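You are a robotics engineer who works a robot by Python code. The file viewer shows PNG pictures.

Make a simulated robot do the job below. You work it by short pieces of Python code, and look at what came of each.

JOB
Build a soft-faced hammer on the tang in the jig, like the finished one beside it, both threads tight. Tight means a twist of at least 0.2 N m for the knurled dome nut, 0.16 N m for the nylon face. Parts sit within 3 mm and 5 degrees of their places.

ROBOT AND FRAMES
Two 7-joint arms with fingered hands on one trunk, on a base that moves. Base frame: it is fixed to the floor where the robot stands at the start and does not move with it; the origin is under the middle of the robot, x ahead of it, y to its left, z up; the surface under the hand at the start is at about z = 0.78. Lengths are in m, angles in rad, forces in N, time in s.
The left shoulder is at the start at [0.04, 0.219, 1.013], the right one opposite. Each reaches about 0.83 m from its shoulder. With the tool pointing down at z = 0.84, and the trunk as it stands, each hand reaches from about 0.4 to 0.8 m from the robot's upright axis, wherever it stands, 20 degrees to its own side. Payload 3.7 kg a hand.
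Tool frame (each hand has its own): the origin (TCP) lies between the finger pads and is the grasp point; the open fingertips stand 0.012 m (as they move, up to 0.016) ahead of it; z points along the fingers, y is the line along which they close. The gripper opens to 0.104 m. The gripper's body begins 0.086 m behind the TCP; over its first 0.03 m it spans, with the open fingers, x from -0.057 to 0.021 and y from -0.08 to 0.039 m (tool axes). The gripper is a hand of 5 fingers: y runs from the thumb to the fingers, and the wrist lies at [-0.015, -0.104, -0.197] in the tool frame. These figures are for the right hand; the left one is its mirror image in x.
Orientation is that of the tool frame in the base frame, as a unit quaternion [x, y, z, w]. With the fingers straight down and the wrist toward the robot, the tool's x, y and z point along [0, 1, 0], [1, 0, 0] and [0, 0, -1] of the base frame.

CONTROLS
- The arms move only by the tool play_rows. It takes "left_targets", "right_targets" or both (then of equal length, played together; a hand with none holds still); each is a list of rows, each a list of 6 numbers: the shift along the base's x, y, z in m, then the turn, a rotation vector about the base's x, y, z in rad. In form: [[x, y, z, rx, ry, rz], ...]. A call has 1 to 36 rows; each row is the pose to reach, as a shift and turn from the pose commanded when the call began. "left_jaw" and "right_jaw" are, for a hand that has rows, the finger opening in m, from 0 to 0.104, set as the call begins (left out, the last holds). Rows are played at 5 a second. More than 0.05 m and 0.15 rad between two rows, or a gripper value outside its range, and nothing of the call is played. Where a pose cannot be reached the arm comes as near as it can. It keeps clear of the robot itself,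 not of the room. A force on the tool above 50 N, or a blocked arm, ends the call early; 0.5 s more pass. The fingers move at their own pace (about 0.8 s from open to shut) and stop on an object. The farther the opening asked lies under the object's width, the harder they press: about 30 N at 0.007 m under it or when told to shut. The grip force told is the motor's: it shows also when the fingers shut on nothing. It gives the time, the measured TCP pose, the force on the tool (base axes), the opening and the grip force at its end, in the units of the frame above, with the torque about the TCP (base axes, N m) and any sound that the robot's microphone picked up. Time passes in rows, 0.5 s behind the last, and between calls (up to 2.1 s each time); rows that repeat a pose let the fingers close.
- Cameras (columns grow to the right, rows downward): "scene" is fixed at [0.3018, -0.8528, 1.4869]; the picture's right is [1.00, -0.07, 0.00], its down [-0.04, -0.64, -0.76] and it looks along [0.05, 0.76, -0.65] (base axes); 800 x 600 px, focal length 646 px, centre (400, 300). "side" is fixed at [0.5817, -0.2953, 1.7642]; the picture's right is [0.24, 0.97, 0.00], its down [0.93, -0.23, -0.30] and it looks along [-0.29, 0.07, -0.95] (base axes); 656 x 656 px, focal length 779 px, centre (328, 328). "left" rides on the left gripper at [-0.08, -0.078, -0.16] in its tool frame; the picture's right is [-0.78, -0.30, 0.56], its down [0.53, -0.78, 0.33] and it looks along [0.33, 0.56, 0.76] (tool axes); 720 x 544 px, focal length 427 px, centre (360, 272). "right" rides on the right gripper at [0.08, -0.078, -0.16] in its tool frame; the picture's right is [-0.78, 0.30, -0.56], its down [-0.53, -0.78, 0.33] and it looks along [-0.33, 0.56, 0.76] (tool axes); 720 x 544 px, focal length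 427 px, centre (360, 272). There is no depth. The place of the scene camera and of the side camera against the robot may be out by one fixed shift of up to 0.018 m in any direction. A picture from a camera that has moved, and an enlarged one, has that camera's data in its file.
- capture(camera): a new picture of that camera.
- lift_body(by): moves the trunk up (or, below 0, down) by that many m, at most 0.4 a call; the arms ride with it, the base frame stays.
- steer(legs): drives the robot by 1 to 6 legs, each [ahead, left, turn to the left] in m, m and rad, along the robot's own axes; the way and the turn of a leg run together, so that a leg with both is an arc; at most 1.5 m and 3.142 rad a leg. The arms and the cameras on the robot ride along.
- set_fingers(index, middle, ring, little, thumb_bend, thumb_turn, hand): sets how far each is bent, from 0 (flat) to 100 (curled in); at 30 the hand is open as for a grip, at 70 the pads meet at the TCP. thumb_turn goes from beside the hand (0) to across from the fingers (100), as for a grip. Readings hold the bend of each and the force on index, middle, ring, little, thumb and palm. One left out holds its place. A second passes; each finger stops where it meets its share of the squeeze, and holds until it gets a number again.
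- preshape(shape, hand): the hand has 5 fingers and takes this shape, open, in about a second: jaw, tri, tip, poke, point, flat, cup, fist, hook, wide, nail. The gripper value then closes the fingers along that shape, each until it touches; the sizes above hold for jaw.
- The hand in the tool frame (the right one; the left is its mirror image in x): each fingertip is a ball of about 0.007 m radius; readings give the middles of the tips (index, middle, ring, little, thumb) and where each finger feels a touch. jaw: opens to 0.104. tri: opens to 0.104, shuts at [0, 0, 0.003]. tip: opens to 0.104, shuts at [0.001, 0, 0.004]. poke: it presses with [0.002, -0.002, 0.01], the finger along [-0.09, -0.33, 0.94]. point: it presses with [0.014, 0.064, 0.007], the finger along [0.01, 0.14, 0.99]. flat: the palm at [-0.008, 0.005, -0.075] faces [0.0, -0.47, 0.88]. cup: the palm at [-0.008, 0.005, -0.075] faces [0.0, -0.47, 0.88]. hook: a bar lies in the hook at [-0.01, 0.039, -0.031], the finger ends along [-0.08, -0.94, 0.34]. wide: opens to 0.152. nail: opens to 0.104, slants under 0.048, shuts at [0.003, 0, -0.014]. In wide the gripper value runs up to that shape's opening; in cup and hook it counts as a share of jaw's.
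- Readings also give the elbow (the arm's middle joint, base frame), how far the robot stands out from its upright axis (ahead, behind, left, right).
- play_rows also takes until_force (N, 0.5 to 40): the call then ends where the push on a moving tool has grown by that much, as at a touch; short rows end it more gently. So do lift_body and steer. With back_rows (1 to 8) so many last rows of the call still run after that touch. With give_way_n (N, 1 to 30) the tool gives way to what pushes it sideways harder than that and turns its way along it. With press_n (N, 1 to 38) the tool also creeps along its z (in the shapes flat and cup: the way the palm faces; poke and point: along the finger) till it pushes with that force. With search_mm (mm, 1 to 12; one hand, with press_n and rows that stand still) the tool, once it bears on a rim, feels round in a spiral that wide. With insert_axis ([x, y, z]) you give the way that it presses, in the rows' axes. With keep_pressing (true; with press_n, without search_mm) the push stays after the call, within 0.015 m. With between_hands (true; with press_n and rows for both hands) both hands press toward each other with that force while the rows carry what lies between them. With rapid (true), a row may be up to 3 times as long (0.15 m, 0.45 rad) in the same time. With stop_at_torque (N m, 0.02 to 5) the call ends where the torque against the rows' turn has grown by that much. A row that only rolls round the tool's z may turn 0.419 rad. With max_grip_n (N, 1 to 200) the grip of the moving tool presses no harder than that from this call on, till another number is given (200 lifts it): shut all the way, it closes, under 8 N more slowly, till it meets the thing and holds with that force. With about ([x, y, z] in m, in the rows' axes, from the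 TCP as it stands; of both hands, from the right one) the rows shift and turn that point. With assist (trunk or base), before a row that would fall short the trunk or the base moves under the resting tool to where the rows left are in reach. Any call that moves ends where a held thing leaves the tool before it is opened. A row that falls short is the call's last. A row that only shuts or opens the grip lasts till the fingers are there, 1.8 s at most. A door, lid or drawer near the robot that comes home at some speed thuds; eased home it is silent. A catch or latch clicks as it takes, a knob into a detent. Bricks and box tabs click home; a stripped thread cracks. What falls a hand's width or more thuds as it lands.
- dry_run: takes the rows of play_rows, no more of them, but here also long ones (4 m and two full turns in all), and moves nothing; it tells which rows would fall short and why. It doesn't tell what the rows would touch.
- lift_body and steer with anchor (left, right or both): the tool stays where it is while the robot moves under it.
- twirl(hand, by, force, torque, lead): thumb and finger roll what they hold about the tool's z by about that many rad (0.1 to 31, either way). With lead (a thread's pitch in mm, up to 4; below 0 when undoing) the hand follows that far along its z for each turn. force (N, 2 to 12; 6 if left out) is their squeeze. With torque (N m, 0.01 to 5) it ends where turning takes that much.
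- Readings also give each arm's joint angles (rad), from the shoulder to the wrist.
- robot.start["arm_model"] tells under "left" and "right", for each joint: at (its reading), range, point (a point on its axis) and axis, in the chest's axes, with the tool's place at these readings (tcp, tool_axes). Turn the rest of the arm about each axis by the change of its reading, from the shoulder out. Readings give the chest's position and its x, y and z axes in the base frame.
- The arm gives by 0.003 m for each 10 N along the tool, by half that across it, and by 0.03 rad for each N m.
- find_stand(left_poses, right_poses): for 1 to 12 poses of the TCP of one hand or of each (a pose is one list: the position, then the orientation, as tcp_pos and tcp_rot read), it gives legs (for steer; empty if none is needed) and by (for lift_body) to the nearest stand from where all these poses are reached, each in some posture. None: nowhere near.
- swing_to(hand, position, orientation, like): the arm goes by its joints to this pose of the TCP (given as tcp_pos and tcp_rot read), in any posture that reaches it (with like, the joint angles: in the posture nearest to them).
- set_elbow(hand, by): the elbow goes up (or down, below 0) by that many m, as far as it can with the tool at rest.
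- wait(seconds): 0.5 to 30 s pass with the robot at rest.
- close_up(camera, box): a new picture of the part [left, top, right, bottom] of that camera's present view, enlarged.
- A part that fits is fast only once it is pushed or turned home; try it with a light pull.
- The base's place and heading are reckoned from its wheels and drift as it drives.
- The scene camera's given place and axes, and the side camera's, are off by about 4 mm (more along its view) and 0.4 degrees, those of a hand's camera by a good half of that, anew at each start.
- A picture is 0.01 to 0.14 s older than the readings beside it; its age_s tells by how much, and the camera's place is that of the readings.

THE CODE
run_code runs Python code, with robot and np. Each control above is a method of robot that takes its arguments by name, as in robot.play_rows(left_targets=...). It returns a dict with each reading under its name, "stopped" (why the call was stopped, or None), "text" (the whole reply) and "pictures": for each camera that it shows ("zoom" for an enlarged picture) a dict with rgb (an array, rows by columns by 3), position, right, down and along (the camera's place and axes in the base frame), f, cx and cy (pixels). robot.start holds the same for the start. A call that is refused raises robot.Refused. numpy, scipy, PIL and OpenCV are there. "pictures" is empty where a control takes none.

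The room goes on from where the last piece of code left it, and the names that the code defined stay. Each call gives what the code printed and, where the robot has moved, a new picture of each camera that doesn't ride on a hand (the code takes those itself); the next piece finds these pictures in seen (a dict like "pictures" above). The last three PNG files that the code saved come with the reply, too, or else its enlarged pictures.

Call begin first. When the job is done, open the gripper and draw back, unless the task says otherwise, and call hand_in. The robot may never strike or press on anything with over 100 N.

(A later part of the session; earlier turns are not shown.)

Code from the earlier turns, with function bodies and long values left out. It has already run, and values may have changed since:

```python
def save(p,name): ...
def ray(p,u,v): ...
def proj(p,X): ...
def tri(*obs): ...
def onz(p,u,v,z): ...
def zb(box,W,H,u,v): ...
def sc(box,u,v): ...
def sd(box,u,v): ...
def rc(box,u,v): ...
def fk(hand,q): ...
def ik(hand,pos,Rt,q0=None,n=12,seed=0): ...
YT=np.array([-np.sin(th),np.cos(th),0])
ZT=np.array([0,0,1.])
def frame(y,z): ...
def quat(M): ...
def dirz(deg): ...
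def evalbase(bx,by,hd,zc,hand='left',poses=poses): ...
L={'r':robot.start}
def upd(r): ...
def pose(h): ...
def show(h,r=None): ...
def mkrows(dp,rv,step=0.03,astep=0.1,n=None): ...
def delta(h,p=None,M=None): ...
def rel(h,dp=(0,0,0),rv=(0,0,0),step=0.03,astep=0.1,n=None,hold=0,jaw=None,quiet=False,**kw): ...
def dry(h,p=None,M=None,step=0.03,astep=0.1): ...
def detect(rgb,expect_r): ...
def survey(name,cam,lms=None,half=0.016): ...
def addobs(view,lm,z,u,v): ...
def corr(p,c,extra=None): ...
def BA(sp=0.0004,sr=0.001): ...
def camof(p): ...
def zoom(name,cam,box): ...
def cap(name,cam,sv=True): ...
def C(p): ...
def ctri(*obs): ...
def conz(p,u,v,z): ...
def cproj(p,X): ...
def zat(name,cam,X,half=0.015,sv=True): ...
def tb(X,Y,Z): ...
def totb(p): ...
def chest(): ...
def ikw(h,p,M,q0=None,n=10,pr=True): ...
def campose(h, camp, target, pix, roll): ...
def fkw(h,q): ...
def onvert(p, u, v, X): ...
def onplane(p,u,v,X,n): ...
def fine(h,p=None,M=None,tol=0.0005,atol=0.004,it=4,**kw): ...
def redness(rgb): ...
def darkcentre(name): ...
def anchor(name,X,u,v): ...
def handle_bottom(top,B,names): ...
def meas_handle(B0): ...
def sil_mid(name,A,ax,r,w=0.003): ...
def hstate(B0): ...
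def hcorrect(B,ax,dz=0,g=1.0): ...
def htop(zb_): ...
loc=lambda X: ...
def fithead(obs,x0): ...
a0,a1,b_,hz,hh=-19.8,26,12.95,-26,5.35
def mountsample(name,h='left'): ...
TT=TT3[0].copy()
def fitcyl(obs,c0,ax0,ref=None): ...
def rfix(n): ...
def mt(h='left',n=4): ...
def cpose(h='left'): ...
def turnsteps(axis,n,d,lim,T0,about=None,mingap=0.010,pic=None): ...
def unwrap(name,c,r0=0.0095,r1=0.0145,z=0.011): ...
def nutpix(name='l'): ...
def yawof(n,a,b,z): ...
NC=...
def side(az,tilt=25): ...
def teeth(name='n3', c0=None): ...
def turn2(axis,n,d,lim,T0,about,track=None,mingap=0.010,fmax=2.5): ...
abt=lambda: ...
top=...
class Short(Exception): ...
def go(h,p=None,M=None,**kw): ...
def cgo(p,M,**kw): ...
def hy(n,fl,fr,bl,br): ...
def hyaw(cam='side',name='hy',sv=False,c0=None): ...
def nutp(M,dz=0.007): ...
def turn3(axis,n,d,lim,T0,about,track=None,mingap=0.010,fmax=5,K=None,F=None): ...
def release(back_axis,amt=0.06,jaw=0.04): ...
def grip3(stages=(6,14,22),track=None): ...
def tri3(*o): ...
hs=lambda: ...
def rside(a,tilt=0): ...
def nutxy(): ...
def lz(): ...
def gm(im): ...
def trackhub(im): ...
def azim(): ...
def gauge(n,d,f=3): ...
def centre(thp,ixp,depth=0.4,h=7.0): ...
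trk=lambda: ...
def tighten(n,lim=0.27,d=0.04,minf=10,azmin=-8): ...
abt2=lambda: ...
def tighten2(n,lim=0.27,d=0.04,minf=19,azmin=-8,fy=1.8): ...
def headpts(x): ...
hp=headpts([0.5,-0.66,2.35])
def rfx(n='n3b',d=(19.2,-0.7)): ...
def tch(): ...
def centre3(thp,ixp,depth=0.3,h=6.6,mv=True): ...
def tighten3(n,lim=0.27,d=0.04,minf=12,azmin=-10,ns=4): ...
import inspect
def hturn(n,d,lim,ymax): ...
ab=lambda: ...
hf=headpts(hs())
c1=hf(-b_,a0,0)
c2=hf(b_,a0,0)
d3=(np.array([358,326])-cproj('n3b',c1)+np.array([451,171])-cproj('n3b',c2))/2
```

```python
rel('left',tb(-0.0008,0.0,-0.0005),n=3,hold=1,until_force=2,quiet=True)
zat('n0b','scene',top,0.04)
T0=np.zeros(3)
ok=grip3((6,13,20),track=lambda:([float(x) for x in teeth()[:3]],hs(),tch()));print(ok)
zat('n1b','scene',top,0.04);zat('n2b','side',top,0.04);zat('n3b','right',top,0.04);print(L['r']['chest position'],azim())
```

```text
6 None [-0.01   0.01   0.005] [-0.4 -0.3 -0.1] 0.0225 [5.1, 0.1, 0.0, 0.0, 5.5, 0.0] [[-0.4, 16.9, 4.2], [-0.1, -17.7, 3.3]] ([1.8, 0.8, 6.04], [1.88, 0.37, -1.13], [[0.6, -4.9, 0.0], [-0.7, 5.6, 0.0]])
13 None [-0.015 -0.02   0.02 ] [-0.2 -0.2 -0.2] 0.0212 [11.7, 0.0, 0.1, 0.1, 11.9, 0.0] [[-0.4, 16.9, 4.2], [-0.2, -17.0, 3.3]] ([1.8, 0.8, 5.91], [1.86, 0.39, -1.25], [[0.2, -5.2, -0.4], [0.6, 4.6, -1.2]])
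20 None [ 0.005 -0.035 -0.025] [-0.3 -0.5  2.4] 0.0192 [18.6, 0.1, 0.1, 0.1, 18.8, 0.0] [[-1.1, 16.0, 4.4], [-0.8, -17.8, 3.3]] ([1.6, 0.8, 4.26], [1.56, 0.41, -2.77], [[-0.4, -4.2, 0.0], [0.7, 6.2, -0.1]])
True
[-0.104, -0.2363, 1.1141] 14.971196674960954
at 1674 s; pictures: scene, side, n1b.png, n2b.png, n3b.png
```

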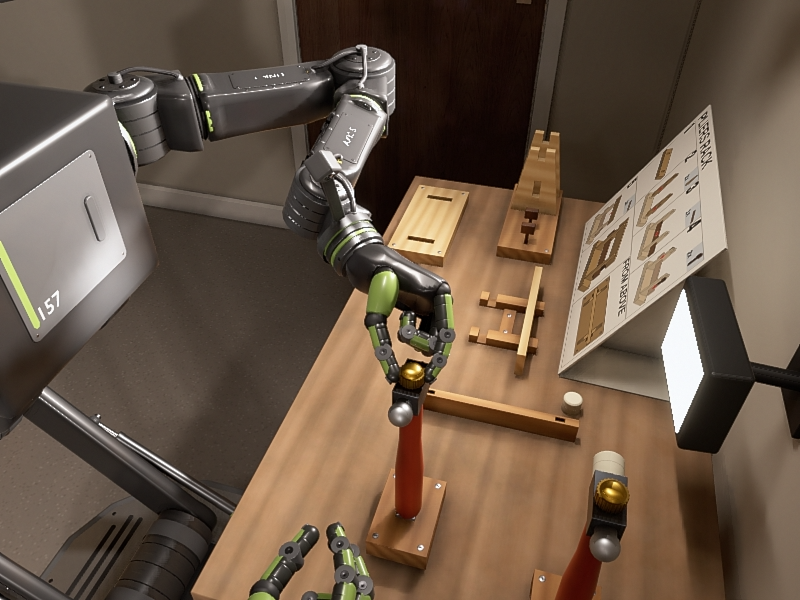

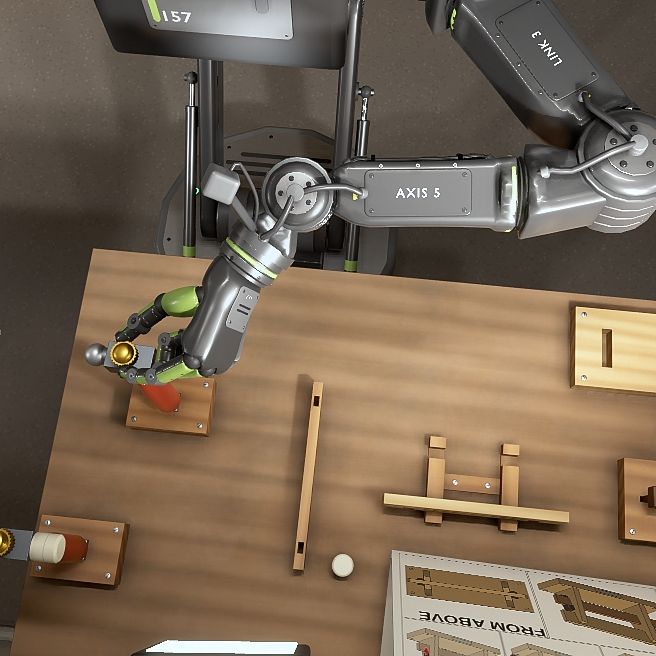

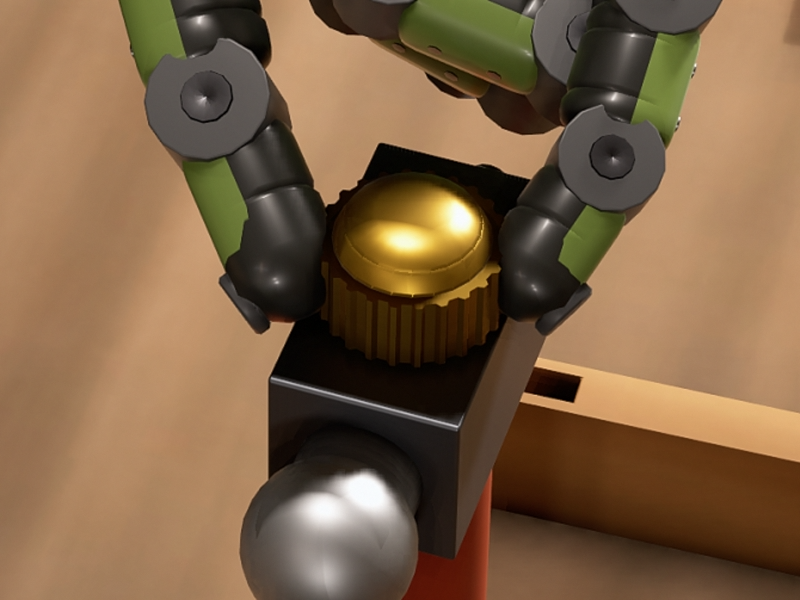

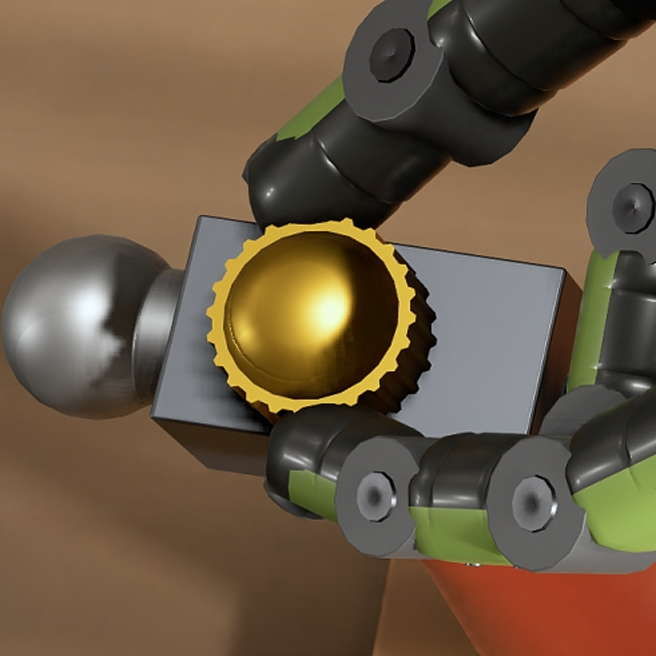

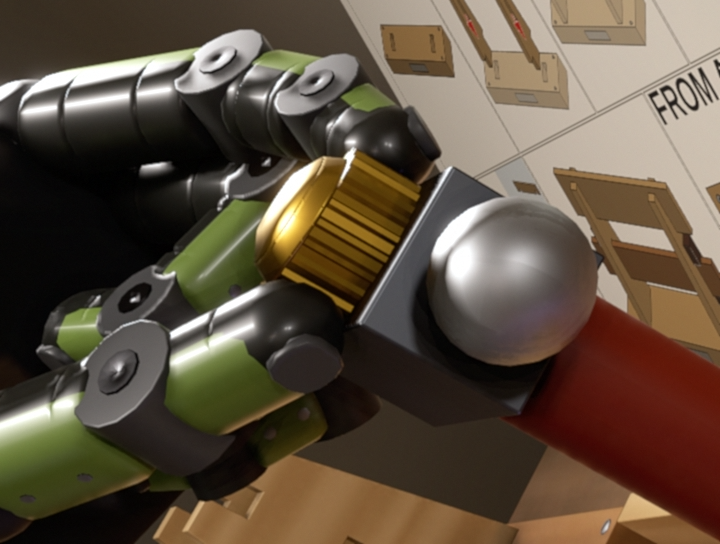

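```python
tighten3(7,lim=0.265,d=0.04,minf=12,azmin=-12,ns=3)
zat('n1b','scene',top,0.04);zat('n2b','side',top,0.04);zat('n3b','right',top,0.04);None
```

```text
az 13.0 None twist 0.006 F [ 0.  -0.5  0.8] 18.0 18.0 [[-1.1, 16.0, 4.4], [-1.3, -16.6, 3.6]] [1.0, 0.8, 3.63] -3.75 [[0.1, -4.7, -0.1], [1.4, 4.0, -1.0]] 1.1141
az 10.5 None twist 0.053 F [ 0.1 -0.3  0.1] 18.1 18.0 [[-1.1, 16.0, 4.4], [0.1, -16.8, 2.6]] [0.8, 0.4, 2.65] -4.7 [[-0.6, -4.6, -1.1], [-0.7, 4.4, 0.4]] 1.1141
az 8.5 None twist 0.062 F [ 0.1 -0.5  0.2] 18.2 18.3 [[-1.1, 16.0, 4.4], [-1.2, -17.0, 3.4]] [1.4, 0.8, 2.56] -4.77 [[0.0, -3.8, -0.8], [-0.5, 4.9, -0.4]] 1.1141
az 6.2 None twist 0.113 F [ 0.  -0.4 -0.1] 18.6 18.7 [[-1.1, 16.0, 4.4], [0.0, -17.7, 3.4]] [0.6, 0.8, 2.04] -5.01 [[0.6, -3.7, 0.0], [0.4, 5.5, -2.1]] 1.1141
az 3.9 None twist 0.176 F [ 0.1 -0.5 -0.2] 18.7 18.7 [[-0.2, 15.5, 3.2], [-1.5, -17.5, 2.5]] [0.6, 0.4, 1.83] -5.07 [[-1.0, -3.7, 0.8], [1.7, 3.9, -0.5]] 1.1141
az 1.8 None twist 0.185 F [ 0.3 -0.5 -0. ] 18.8 18.7 [[-0.2, 15.5, 3.2], [-1.4, -17.5, 2.7]] [0.4, 0.6, 1.39] -5.28 [[-0.9, -4.0, 1.1], [1.0, 3.8, -0.9]] 1.1141
az -0.7 None twist 0.048 F [-0.3  0.4  0.5] 16.7 16.7 [[-1.0, 14.1, 2.9], [0.2, -14.8, 2.7]] [3.2, -2.8, 8.85] -2.82 [[0.5, -2.9, 1.2], [-0.9, 4.8, 1.3]] 1.1141
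halt
at 1690 s; pictures: scene, side, n1b.png, n2b.png, n3b.png
```

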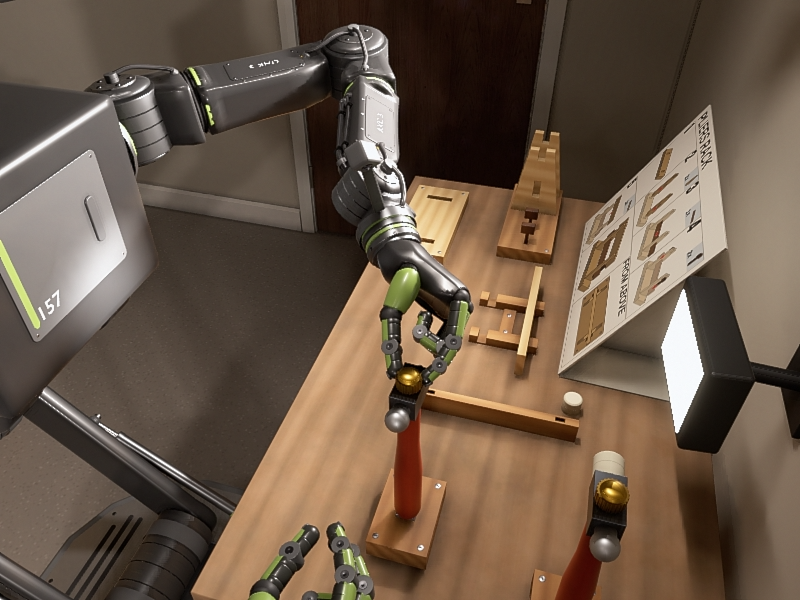

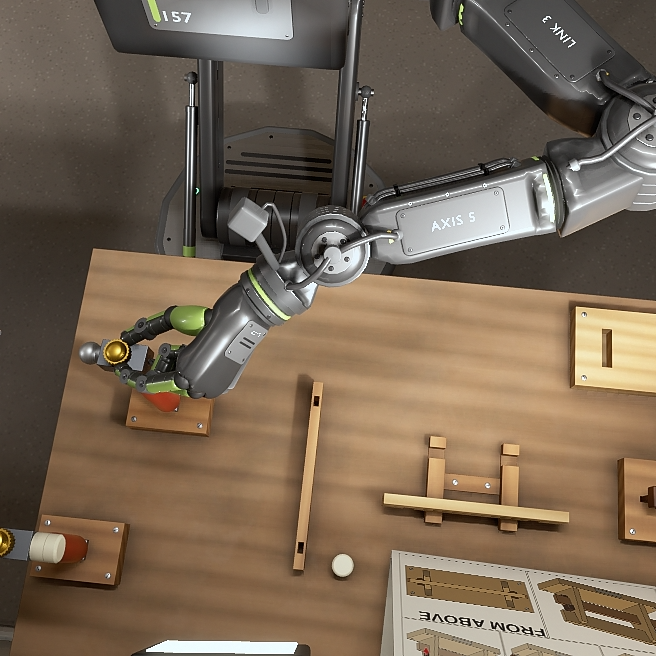

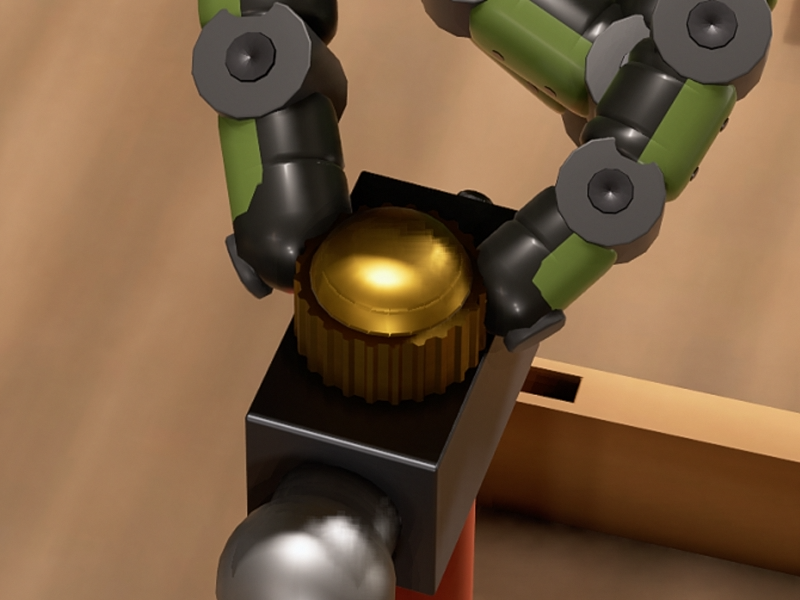

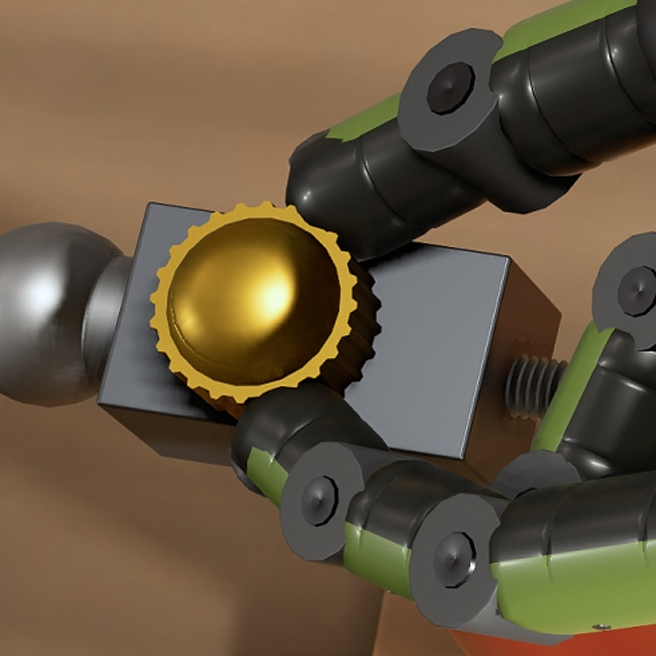

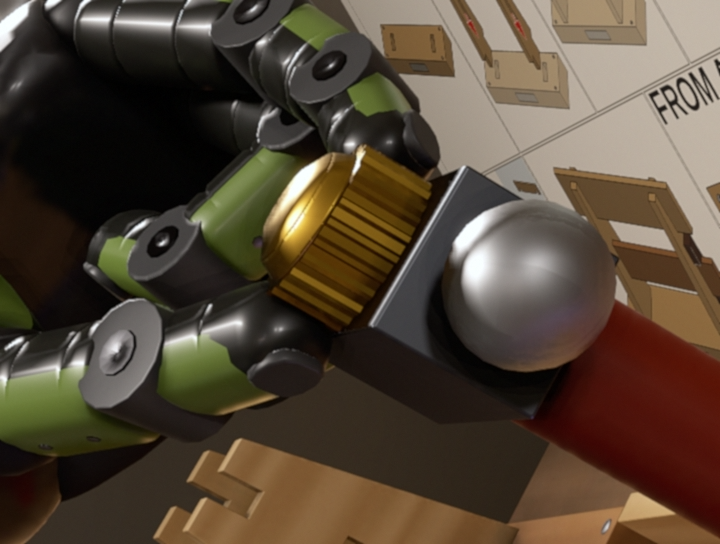

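```python
rel('left',hold=4,n=1,jaw=0.0,max_grip_n=5,quiet=True);print(L['r']['left_finger_gap'],L['r']['left_finger forces'],hs())
rel('left',tb(0,0.004,0),ZT*0.03,n=4,hold=1,quiet=True,until_force=3);print(L['r']['left_finger_gap'],L['r']['left_finger forces'],hs())
for j in (0.023,0.027,0.031,0.037):
    rel('left',hold=3,n=1,jaw=j,quiet=True);print(j,L['r']['left_finger_gap'],L['r']['left_finger forces'],hs())
print(teeth())
zat('n1b','scene',top,0.04);zat('n2b','side',top,0.04);zat('base','scene',np.array([TT[0],TT[1],0.811])-YT*0.006,0.016);None
```

```text
0.0192 [2.4, 0.1, 0.1, 0.0, 2.2, 0.0] [0.93, -5.85, -3.38]
0.0192 [1.9, 0.0, 0.0, 0.0, 2.0, 0.0] [1.72, -2.29, -3.74]
0.023 0.023 [0.1, 0.1, 0.0, 0.1, 0.3, 0.0] [1.44, -0.74, -3.2]
0.027 0.0278 [0.0, 0.0, 0.0, 0.1, 0.0, 0.0] [0.14, -0.18, -3.58]
0.031 0.0312 [0.1, 0.1, 0.0, 0.0, 0.0, 0.0] [0.13, -0.35, -3.5]
0.037 0.0368 [0.0, 0.1, 0.1, 0.1, 0.1, 0.1] [0.12, -0.35, -3.48]
(np.float64(0.0), np.float64(0.2), 3.1, np.float64(0.286))
at 1698 s; pictures: scene, side, n1b.png, n2b.png, base.png
```

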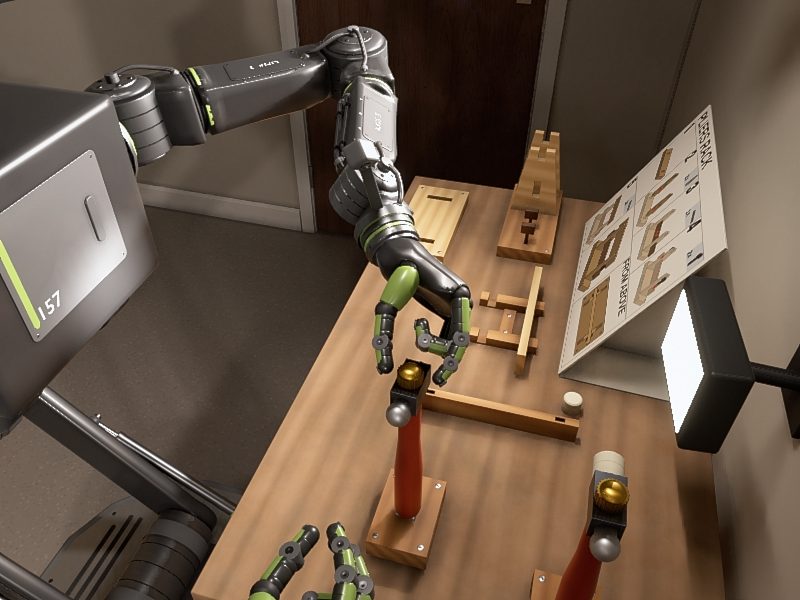

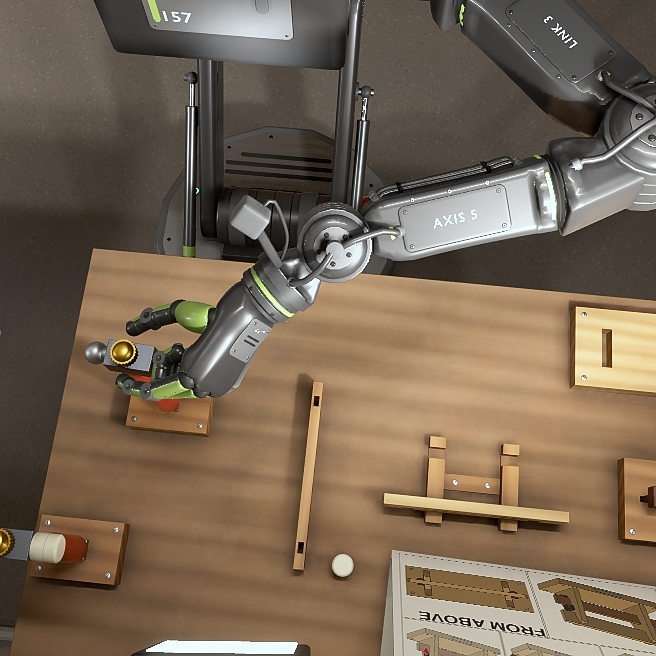

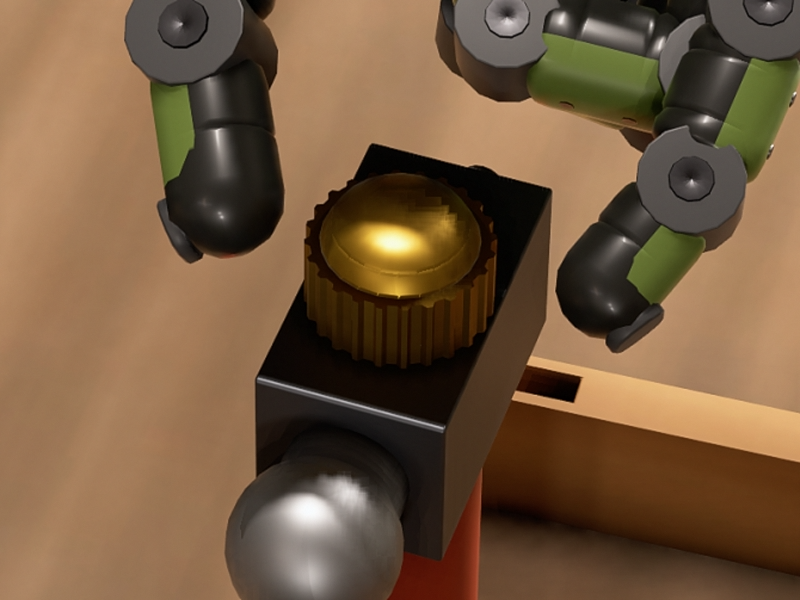

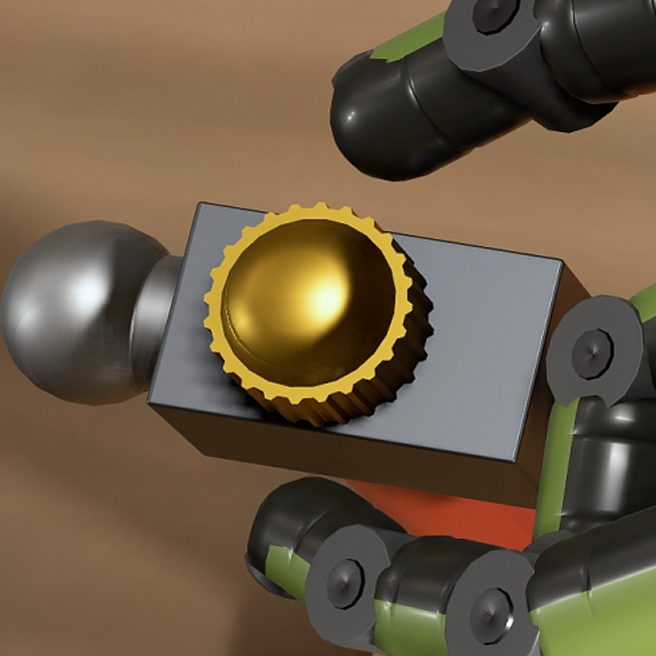

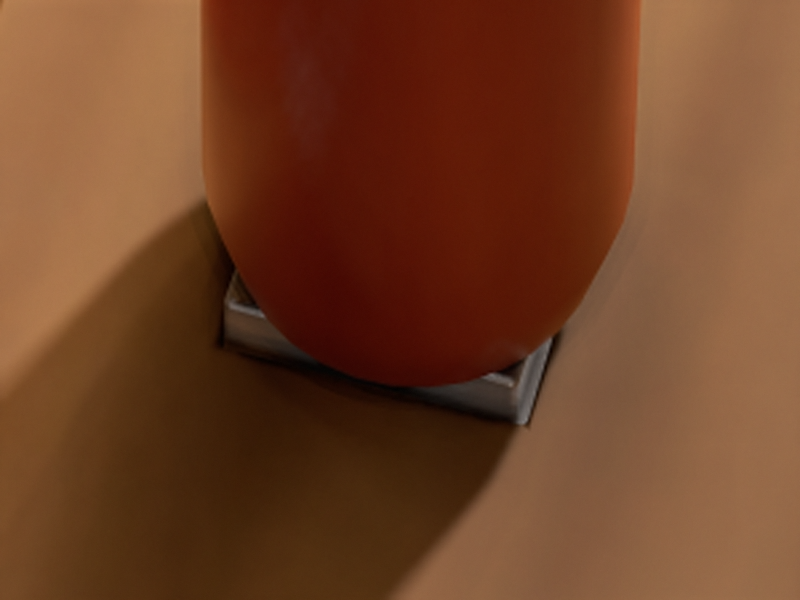

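```python
M=side(15)
r=go('left',nutp(side(1))+tb(0.0005,0.0,0.004),side(1),step=0.003,until_force=2,hold=1)
r=go('left',nutp(M)+tb(0.0,0.0006,0.003),M,astep=0.04,until_force=2,hold=1)
r=go('left',nutp(M)+tb(-0.0003,0.0008,-0.001),M,step=0.002,until_force=2,hold=1)
print(azim(),teeth(),hs(),L['r']['chest position'])
zat('n1b','scene',top,0.04);zat('n2b','side',top,0.04);zat('n3b','right',top,0.04);None
```

```text
left t 1698.9 stop: None | pos [ 0.3432 -0.4317  1.0399] rot [0.684, 0.49, -0.44, 0.314] F [-0.7, 0.5, -1.0] Tq [0.0, 0.0, -0.02] gap 0.037 grip 0.1 ff [0.1, 0.0, 0.0, 0.0, 0.0, 0.1] q [1.682, 0.763, -1.73, 2.073, 0.562, -0.482, 2.442] elb [0.3044, 0.0689, 1.1404]
left t 1700.9 stop: None | pos [ 0.3425 -0.4311  1.0399] rot [0.621, 0.57, -0.396, 0.363] F [-0.4, -0.3, -1.2] Tq [-0.03, 0.02, 0.02] gap 0.037 grip 0.0 ff [0.0, 0.1, 0.0, 0.0, 0.0, 0.0] q [1.59, 0.7, -1.618, 2.196, 0.403, -0.904, 2.634] elb [0.3092, 0.0497, 1.1217]
left t 1701.9 stop: None | pos [ 0.3419 -0.4329  1.036 ] rot [0.622, 0.569, -0.396, 0.363] F [-1.1, -0.2, 0.6] Tq [0.0, -0.01, -0.03] gap 0.037 grip 0.1 ff [0.0, 0.1, 0.1, 0.0, 0.1, 0.0] q [1.576, 0.696, -1.618, 2.196, 0.386, -0.908, 2.639] elb [0.3079, 0.0494, 1.1181]
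14.962441876259646 (np.float64(0.0), np.float64(0.2), 3.1, np.float64(0.286)) [0.13, -0.17, -3.59] [-0.1032, -0.2359, 1.1174]
at 1702 s; pictures: scene, side, n1b.png, n2b.png, n3b.png
```

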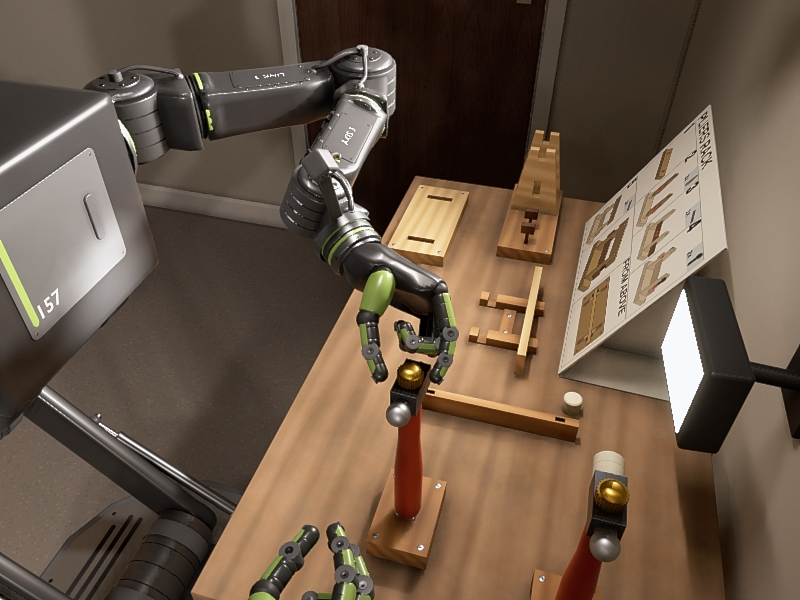

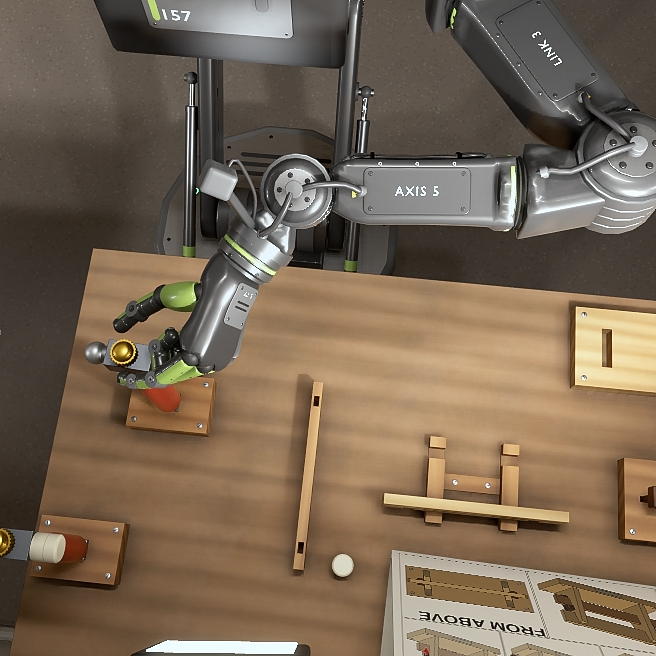

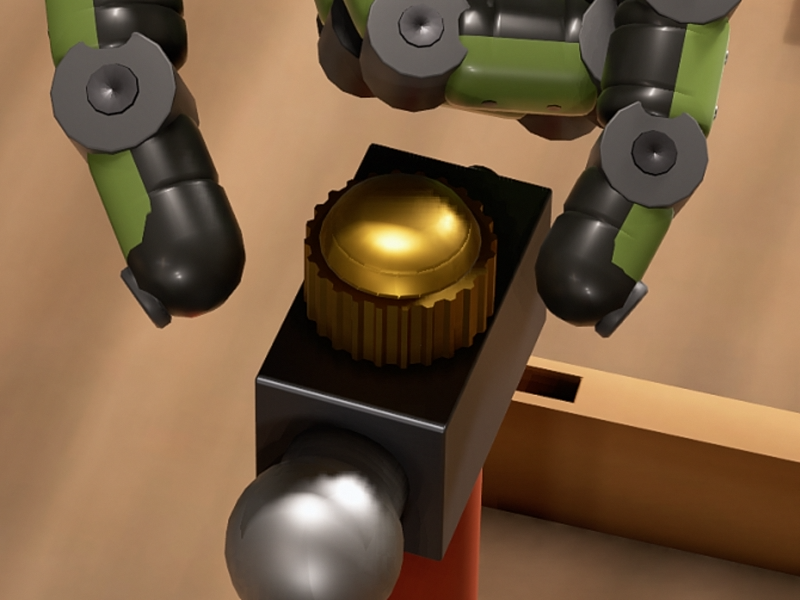

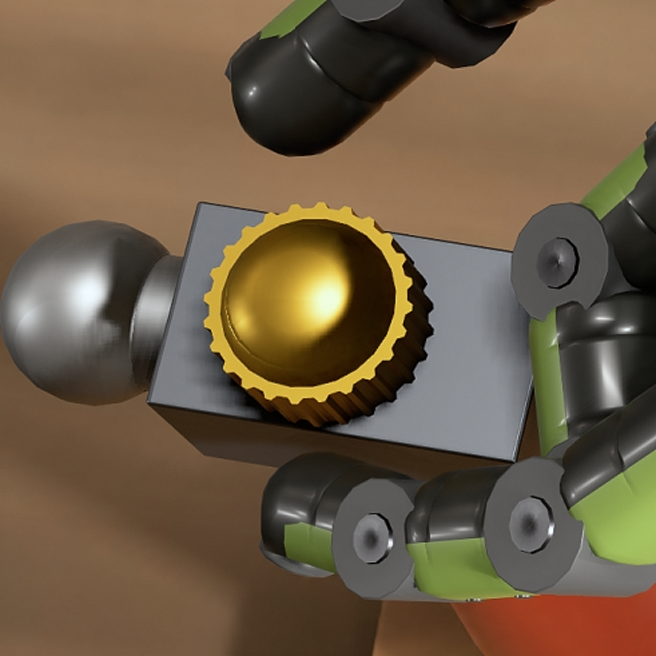

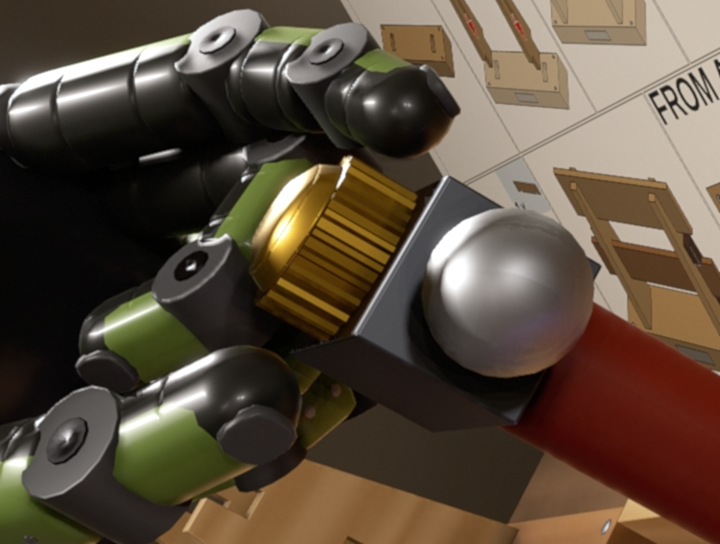

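```python
hf=headpts(hs());c1=hf(-b_,a0,0);c2=hf(b_,a0,0)
d3=(np.array([352,334])-cproj('n3b',c1)+np.array([446,176])-cproj('n3b',c2))/2;print(d3)
rfx.__defaults__=('n3b',tuple(d3))
centre3((188,262,290,97,245,401),(587,274,314,505,403,111),depth=0.7,h=6.2)
zat('n1b','scene',top,0.04);zat('n2b','side',top,0.04);zat('n3b','right',top,0.04);print(L['r']['chest position'],azim())
```

```text
[ 9.7895 -6.1531]
[-26.4  -7.9   6.6] [24.1  4.3  6.9] [-1.2 -1.8  6.7] move [ 2.2  1.6 -0.5]
[-0.1032, -0.2359, 1.1174] 14.861875933898139
at 1703 s; pictures: scene, side, n1b.png, n2b.png, n3b.png
```

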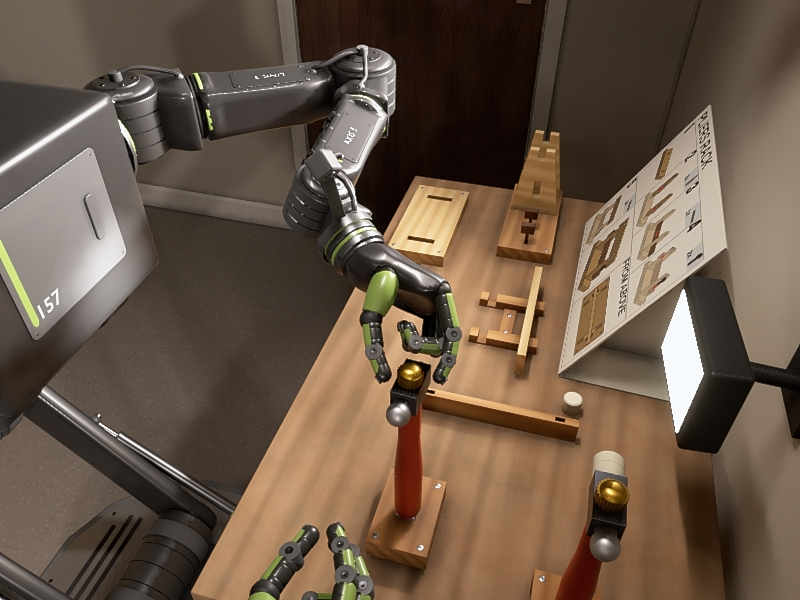

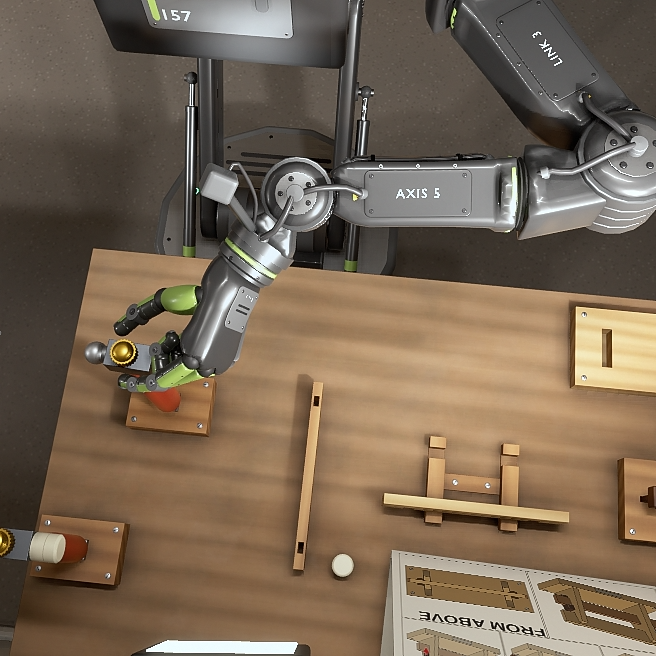

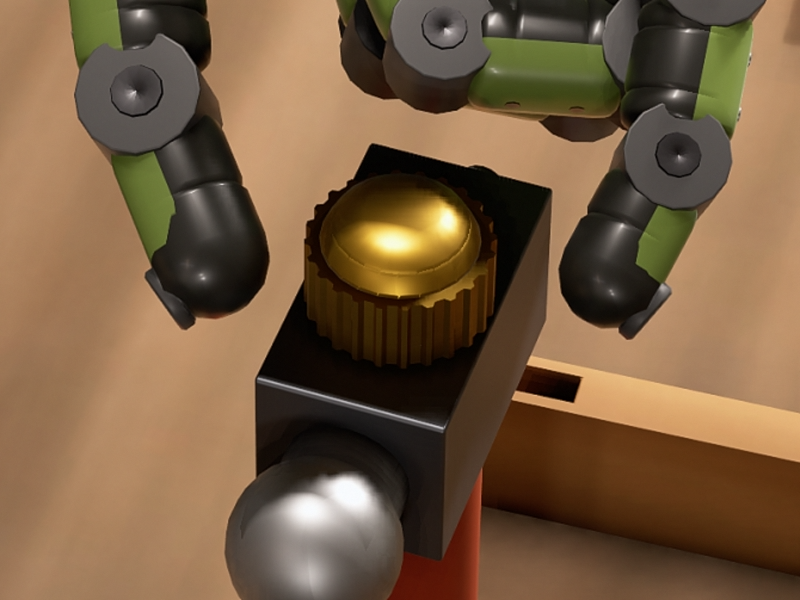

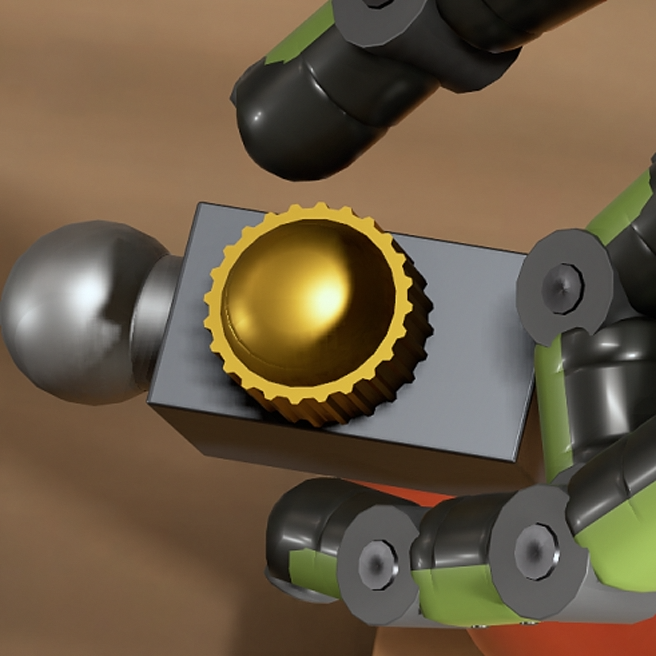

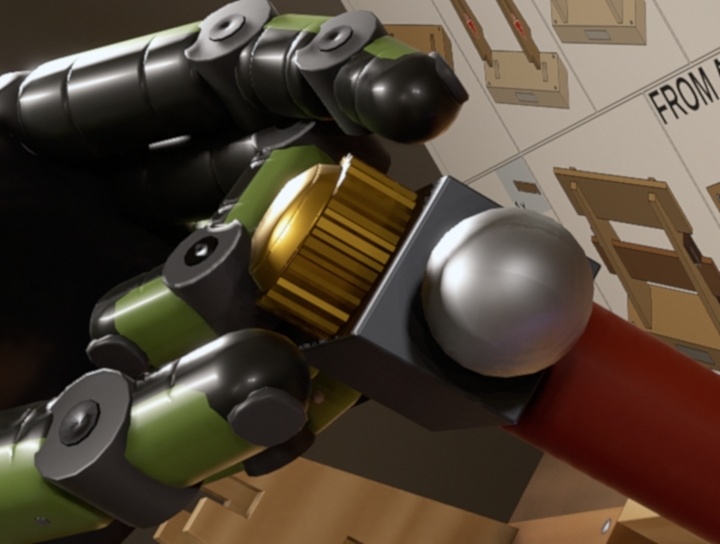

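```python
centre3((212,263,295,122,256,384),(611,275,318,530,413,96),depth=0.7,h=6.2,mv=False)
rel('left',tb(-0.0014,0.0,-0.0009),n=3,hold=1,until_force=2,quiet=True)
zat('n1b','scene',top,0.04);zat('n2b','side',top,0.04);zat('n3b','right',top,0.04);print(L['r']['chest position'],azim())
```

```text
[-23.4  -6.9   6.3] [27.1  5.2  6.6] [ 1.8 -0.8  6.5] move [-0.8  0.6 -0.3]
[-0.1032, -0.236, 1.1174] 14.861875933898139
at 1704 s; pictures: scene, side, n1b.png, n2b.png, n3b.png
```

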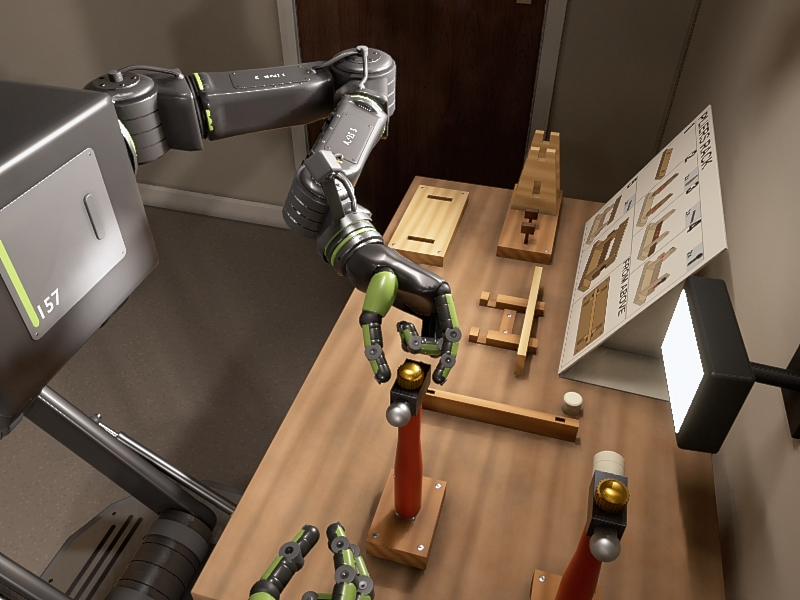

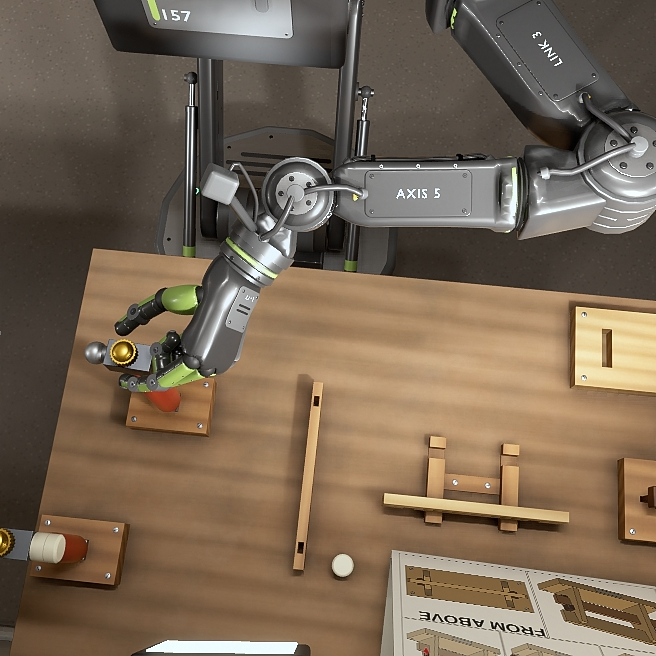

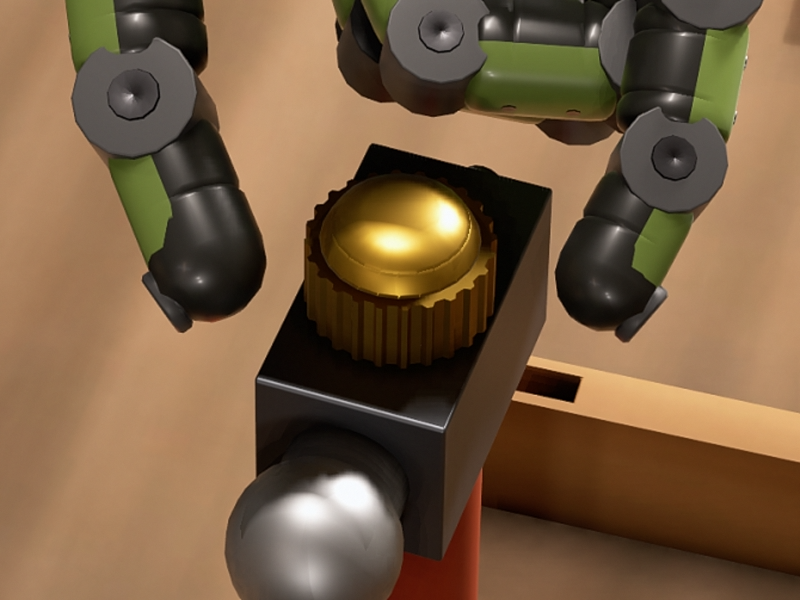

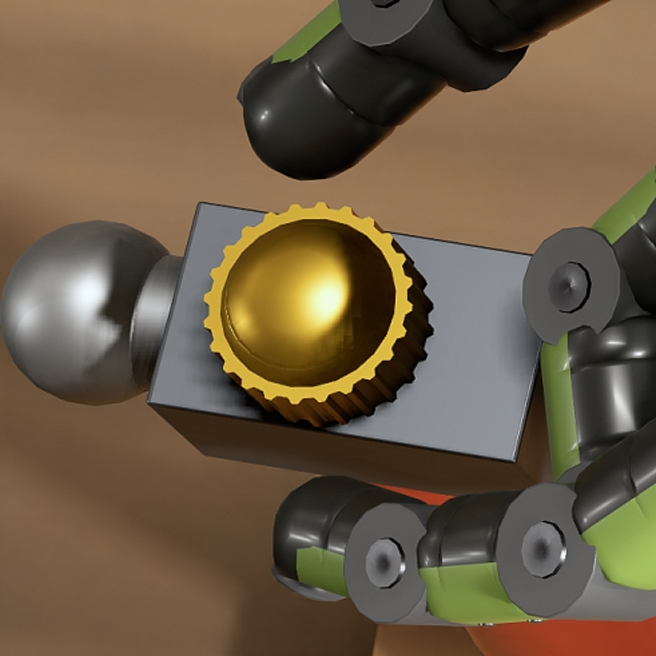

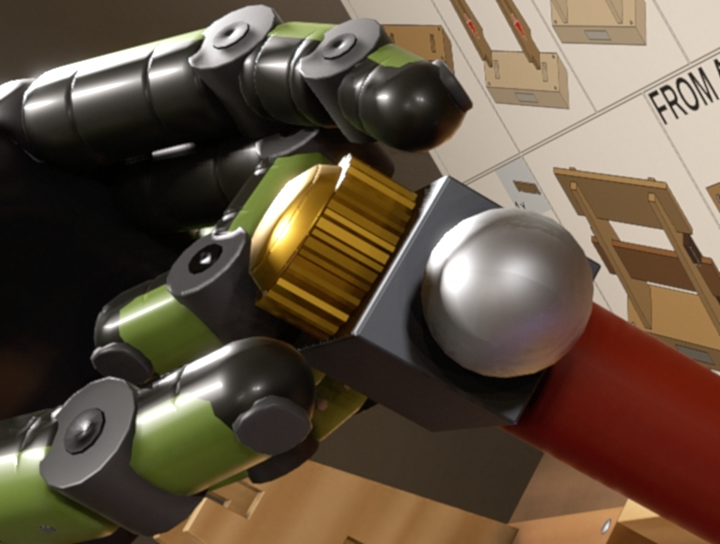

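```python
centre3((209,266,302,121,260,393),(607,278,325,528,417,105),depth=0.7,h=6.2,mv=False)
ok=grip3((6,13,20,26),track=lambda:([float(x) for x in teeth()[:3]],hs(),tch()));print(ok)
zat('n1b','scene',top,0.04);zat('n2b','side',top,0.04);zat('n3b','right',top,0.04);print(L['r']['chest position'],azim())
```

```text
[-24.1  -6.4   5.1] [26.4  5.7  5.4] [ 1.2 -0.4  5.2] move [-0.1  0.1  1. ]
6 None [ 0.01  -0.015  0.015] [-0.1  0.4 -0. ] 0.0185 [6.5, 0.0, 0.1, 0.0, 6.6, 0.0] [[-0.6, 15.6, 3.7], [0.4, -17.9, 2.4]] ([-0.4, 0.0, 3.14], [-0.24, -0.46, -3.55], [[0.0, -6.0, -0.2], [-0.5, 3.9, 0.8]])
13 None [0.005 0.01  0.005] [ 0.  -0.1 -0.1] 0.0178 [12.2, 0.0, 0.1, 0.1, 12.2, 0.0] [[-0.6, 15.6, 3.7], [0.4, -17.9, 2.4]] ([-0.2, 0.2, 3.06], [-0.02, -0.31, -3.86], [[-0.3, -3.8, 0.7], [-0.6, 5.4, 0.7]])
20 None [-0.005  0.025  0.015] [-0.1  0.1  0.1] 0.0154 [19.4, 0.0, 0.1, 0.0, 19.4, 0.0] [[-0.6, 15.6, 3.7], [0.0, -17.6, 3.1]] ([0.4, 0.2, 2.61], [0.42, -0.3, -4.12], [[-0.4, -4.3, -0.5], [0.4, 4.5, -0.4]])
26 None [ 0.01   0.    -0.005] [-0.  -0.1  0.1] 0.0143 [25.2, 0.0, 0.0, 0.1, 25.2, 0.0] [[-0.6, 15.6, 3.7], [-0.2, -17.2, 3.8]] ([0.6, 0.2, 2.6], [0.59, -0.25, -4.12], [[-0.4, -4.9, -0.1], [-0.9, 4.5, -1.1]])
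True
[-0.1031, -0.236, 1.1174] 14.962441876259646
at 1718 s; pictures: scene, side, n1b.png, n2b.png, n3b.png
```

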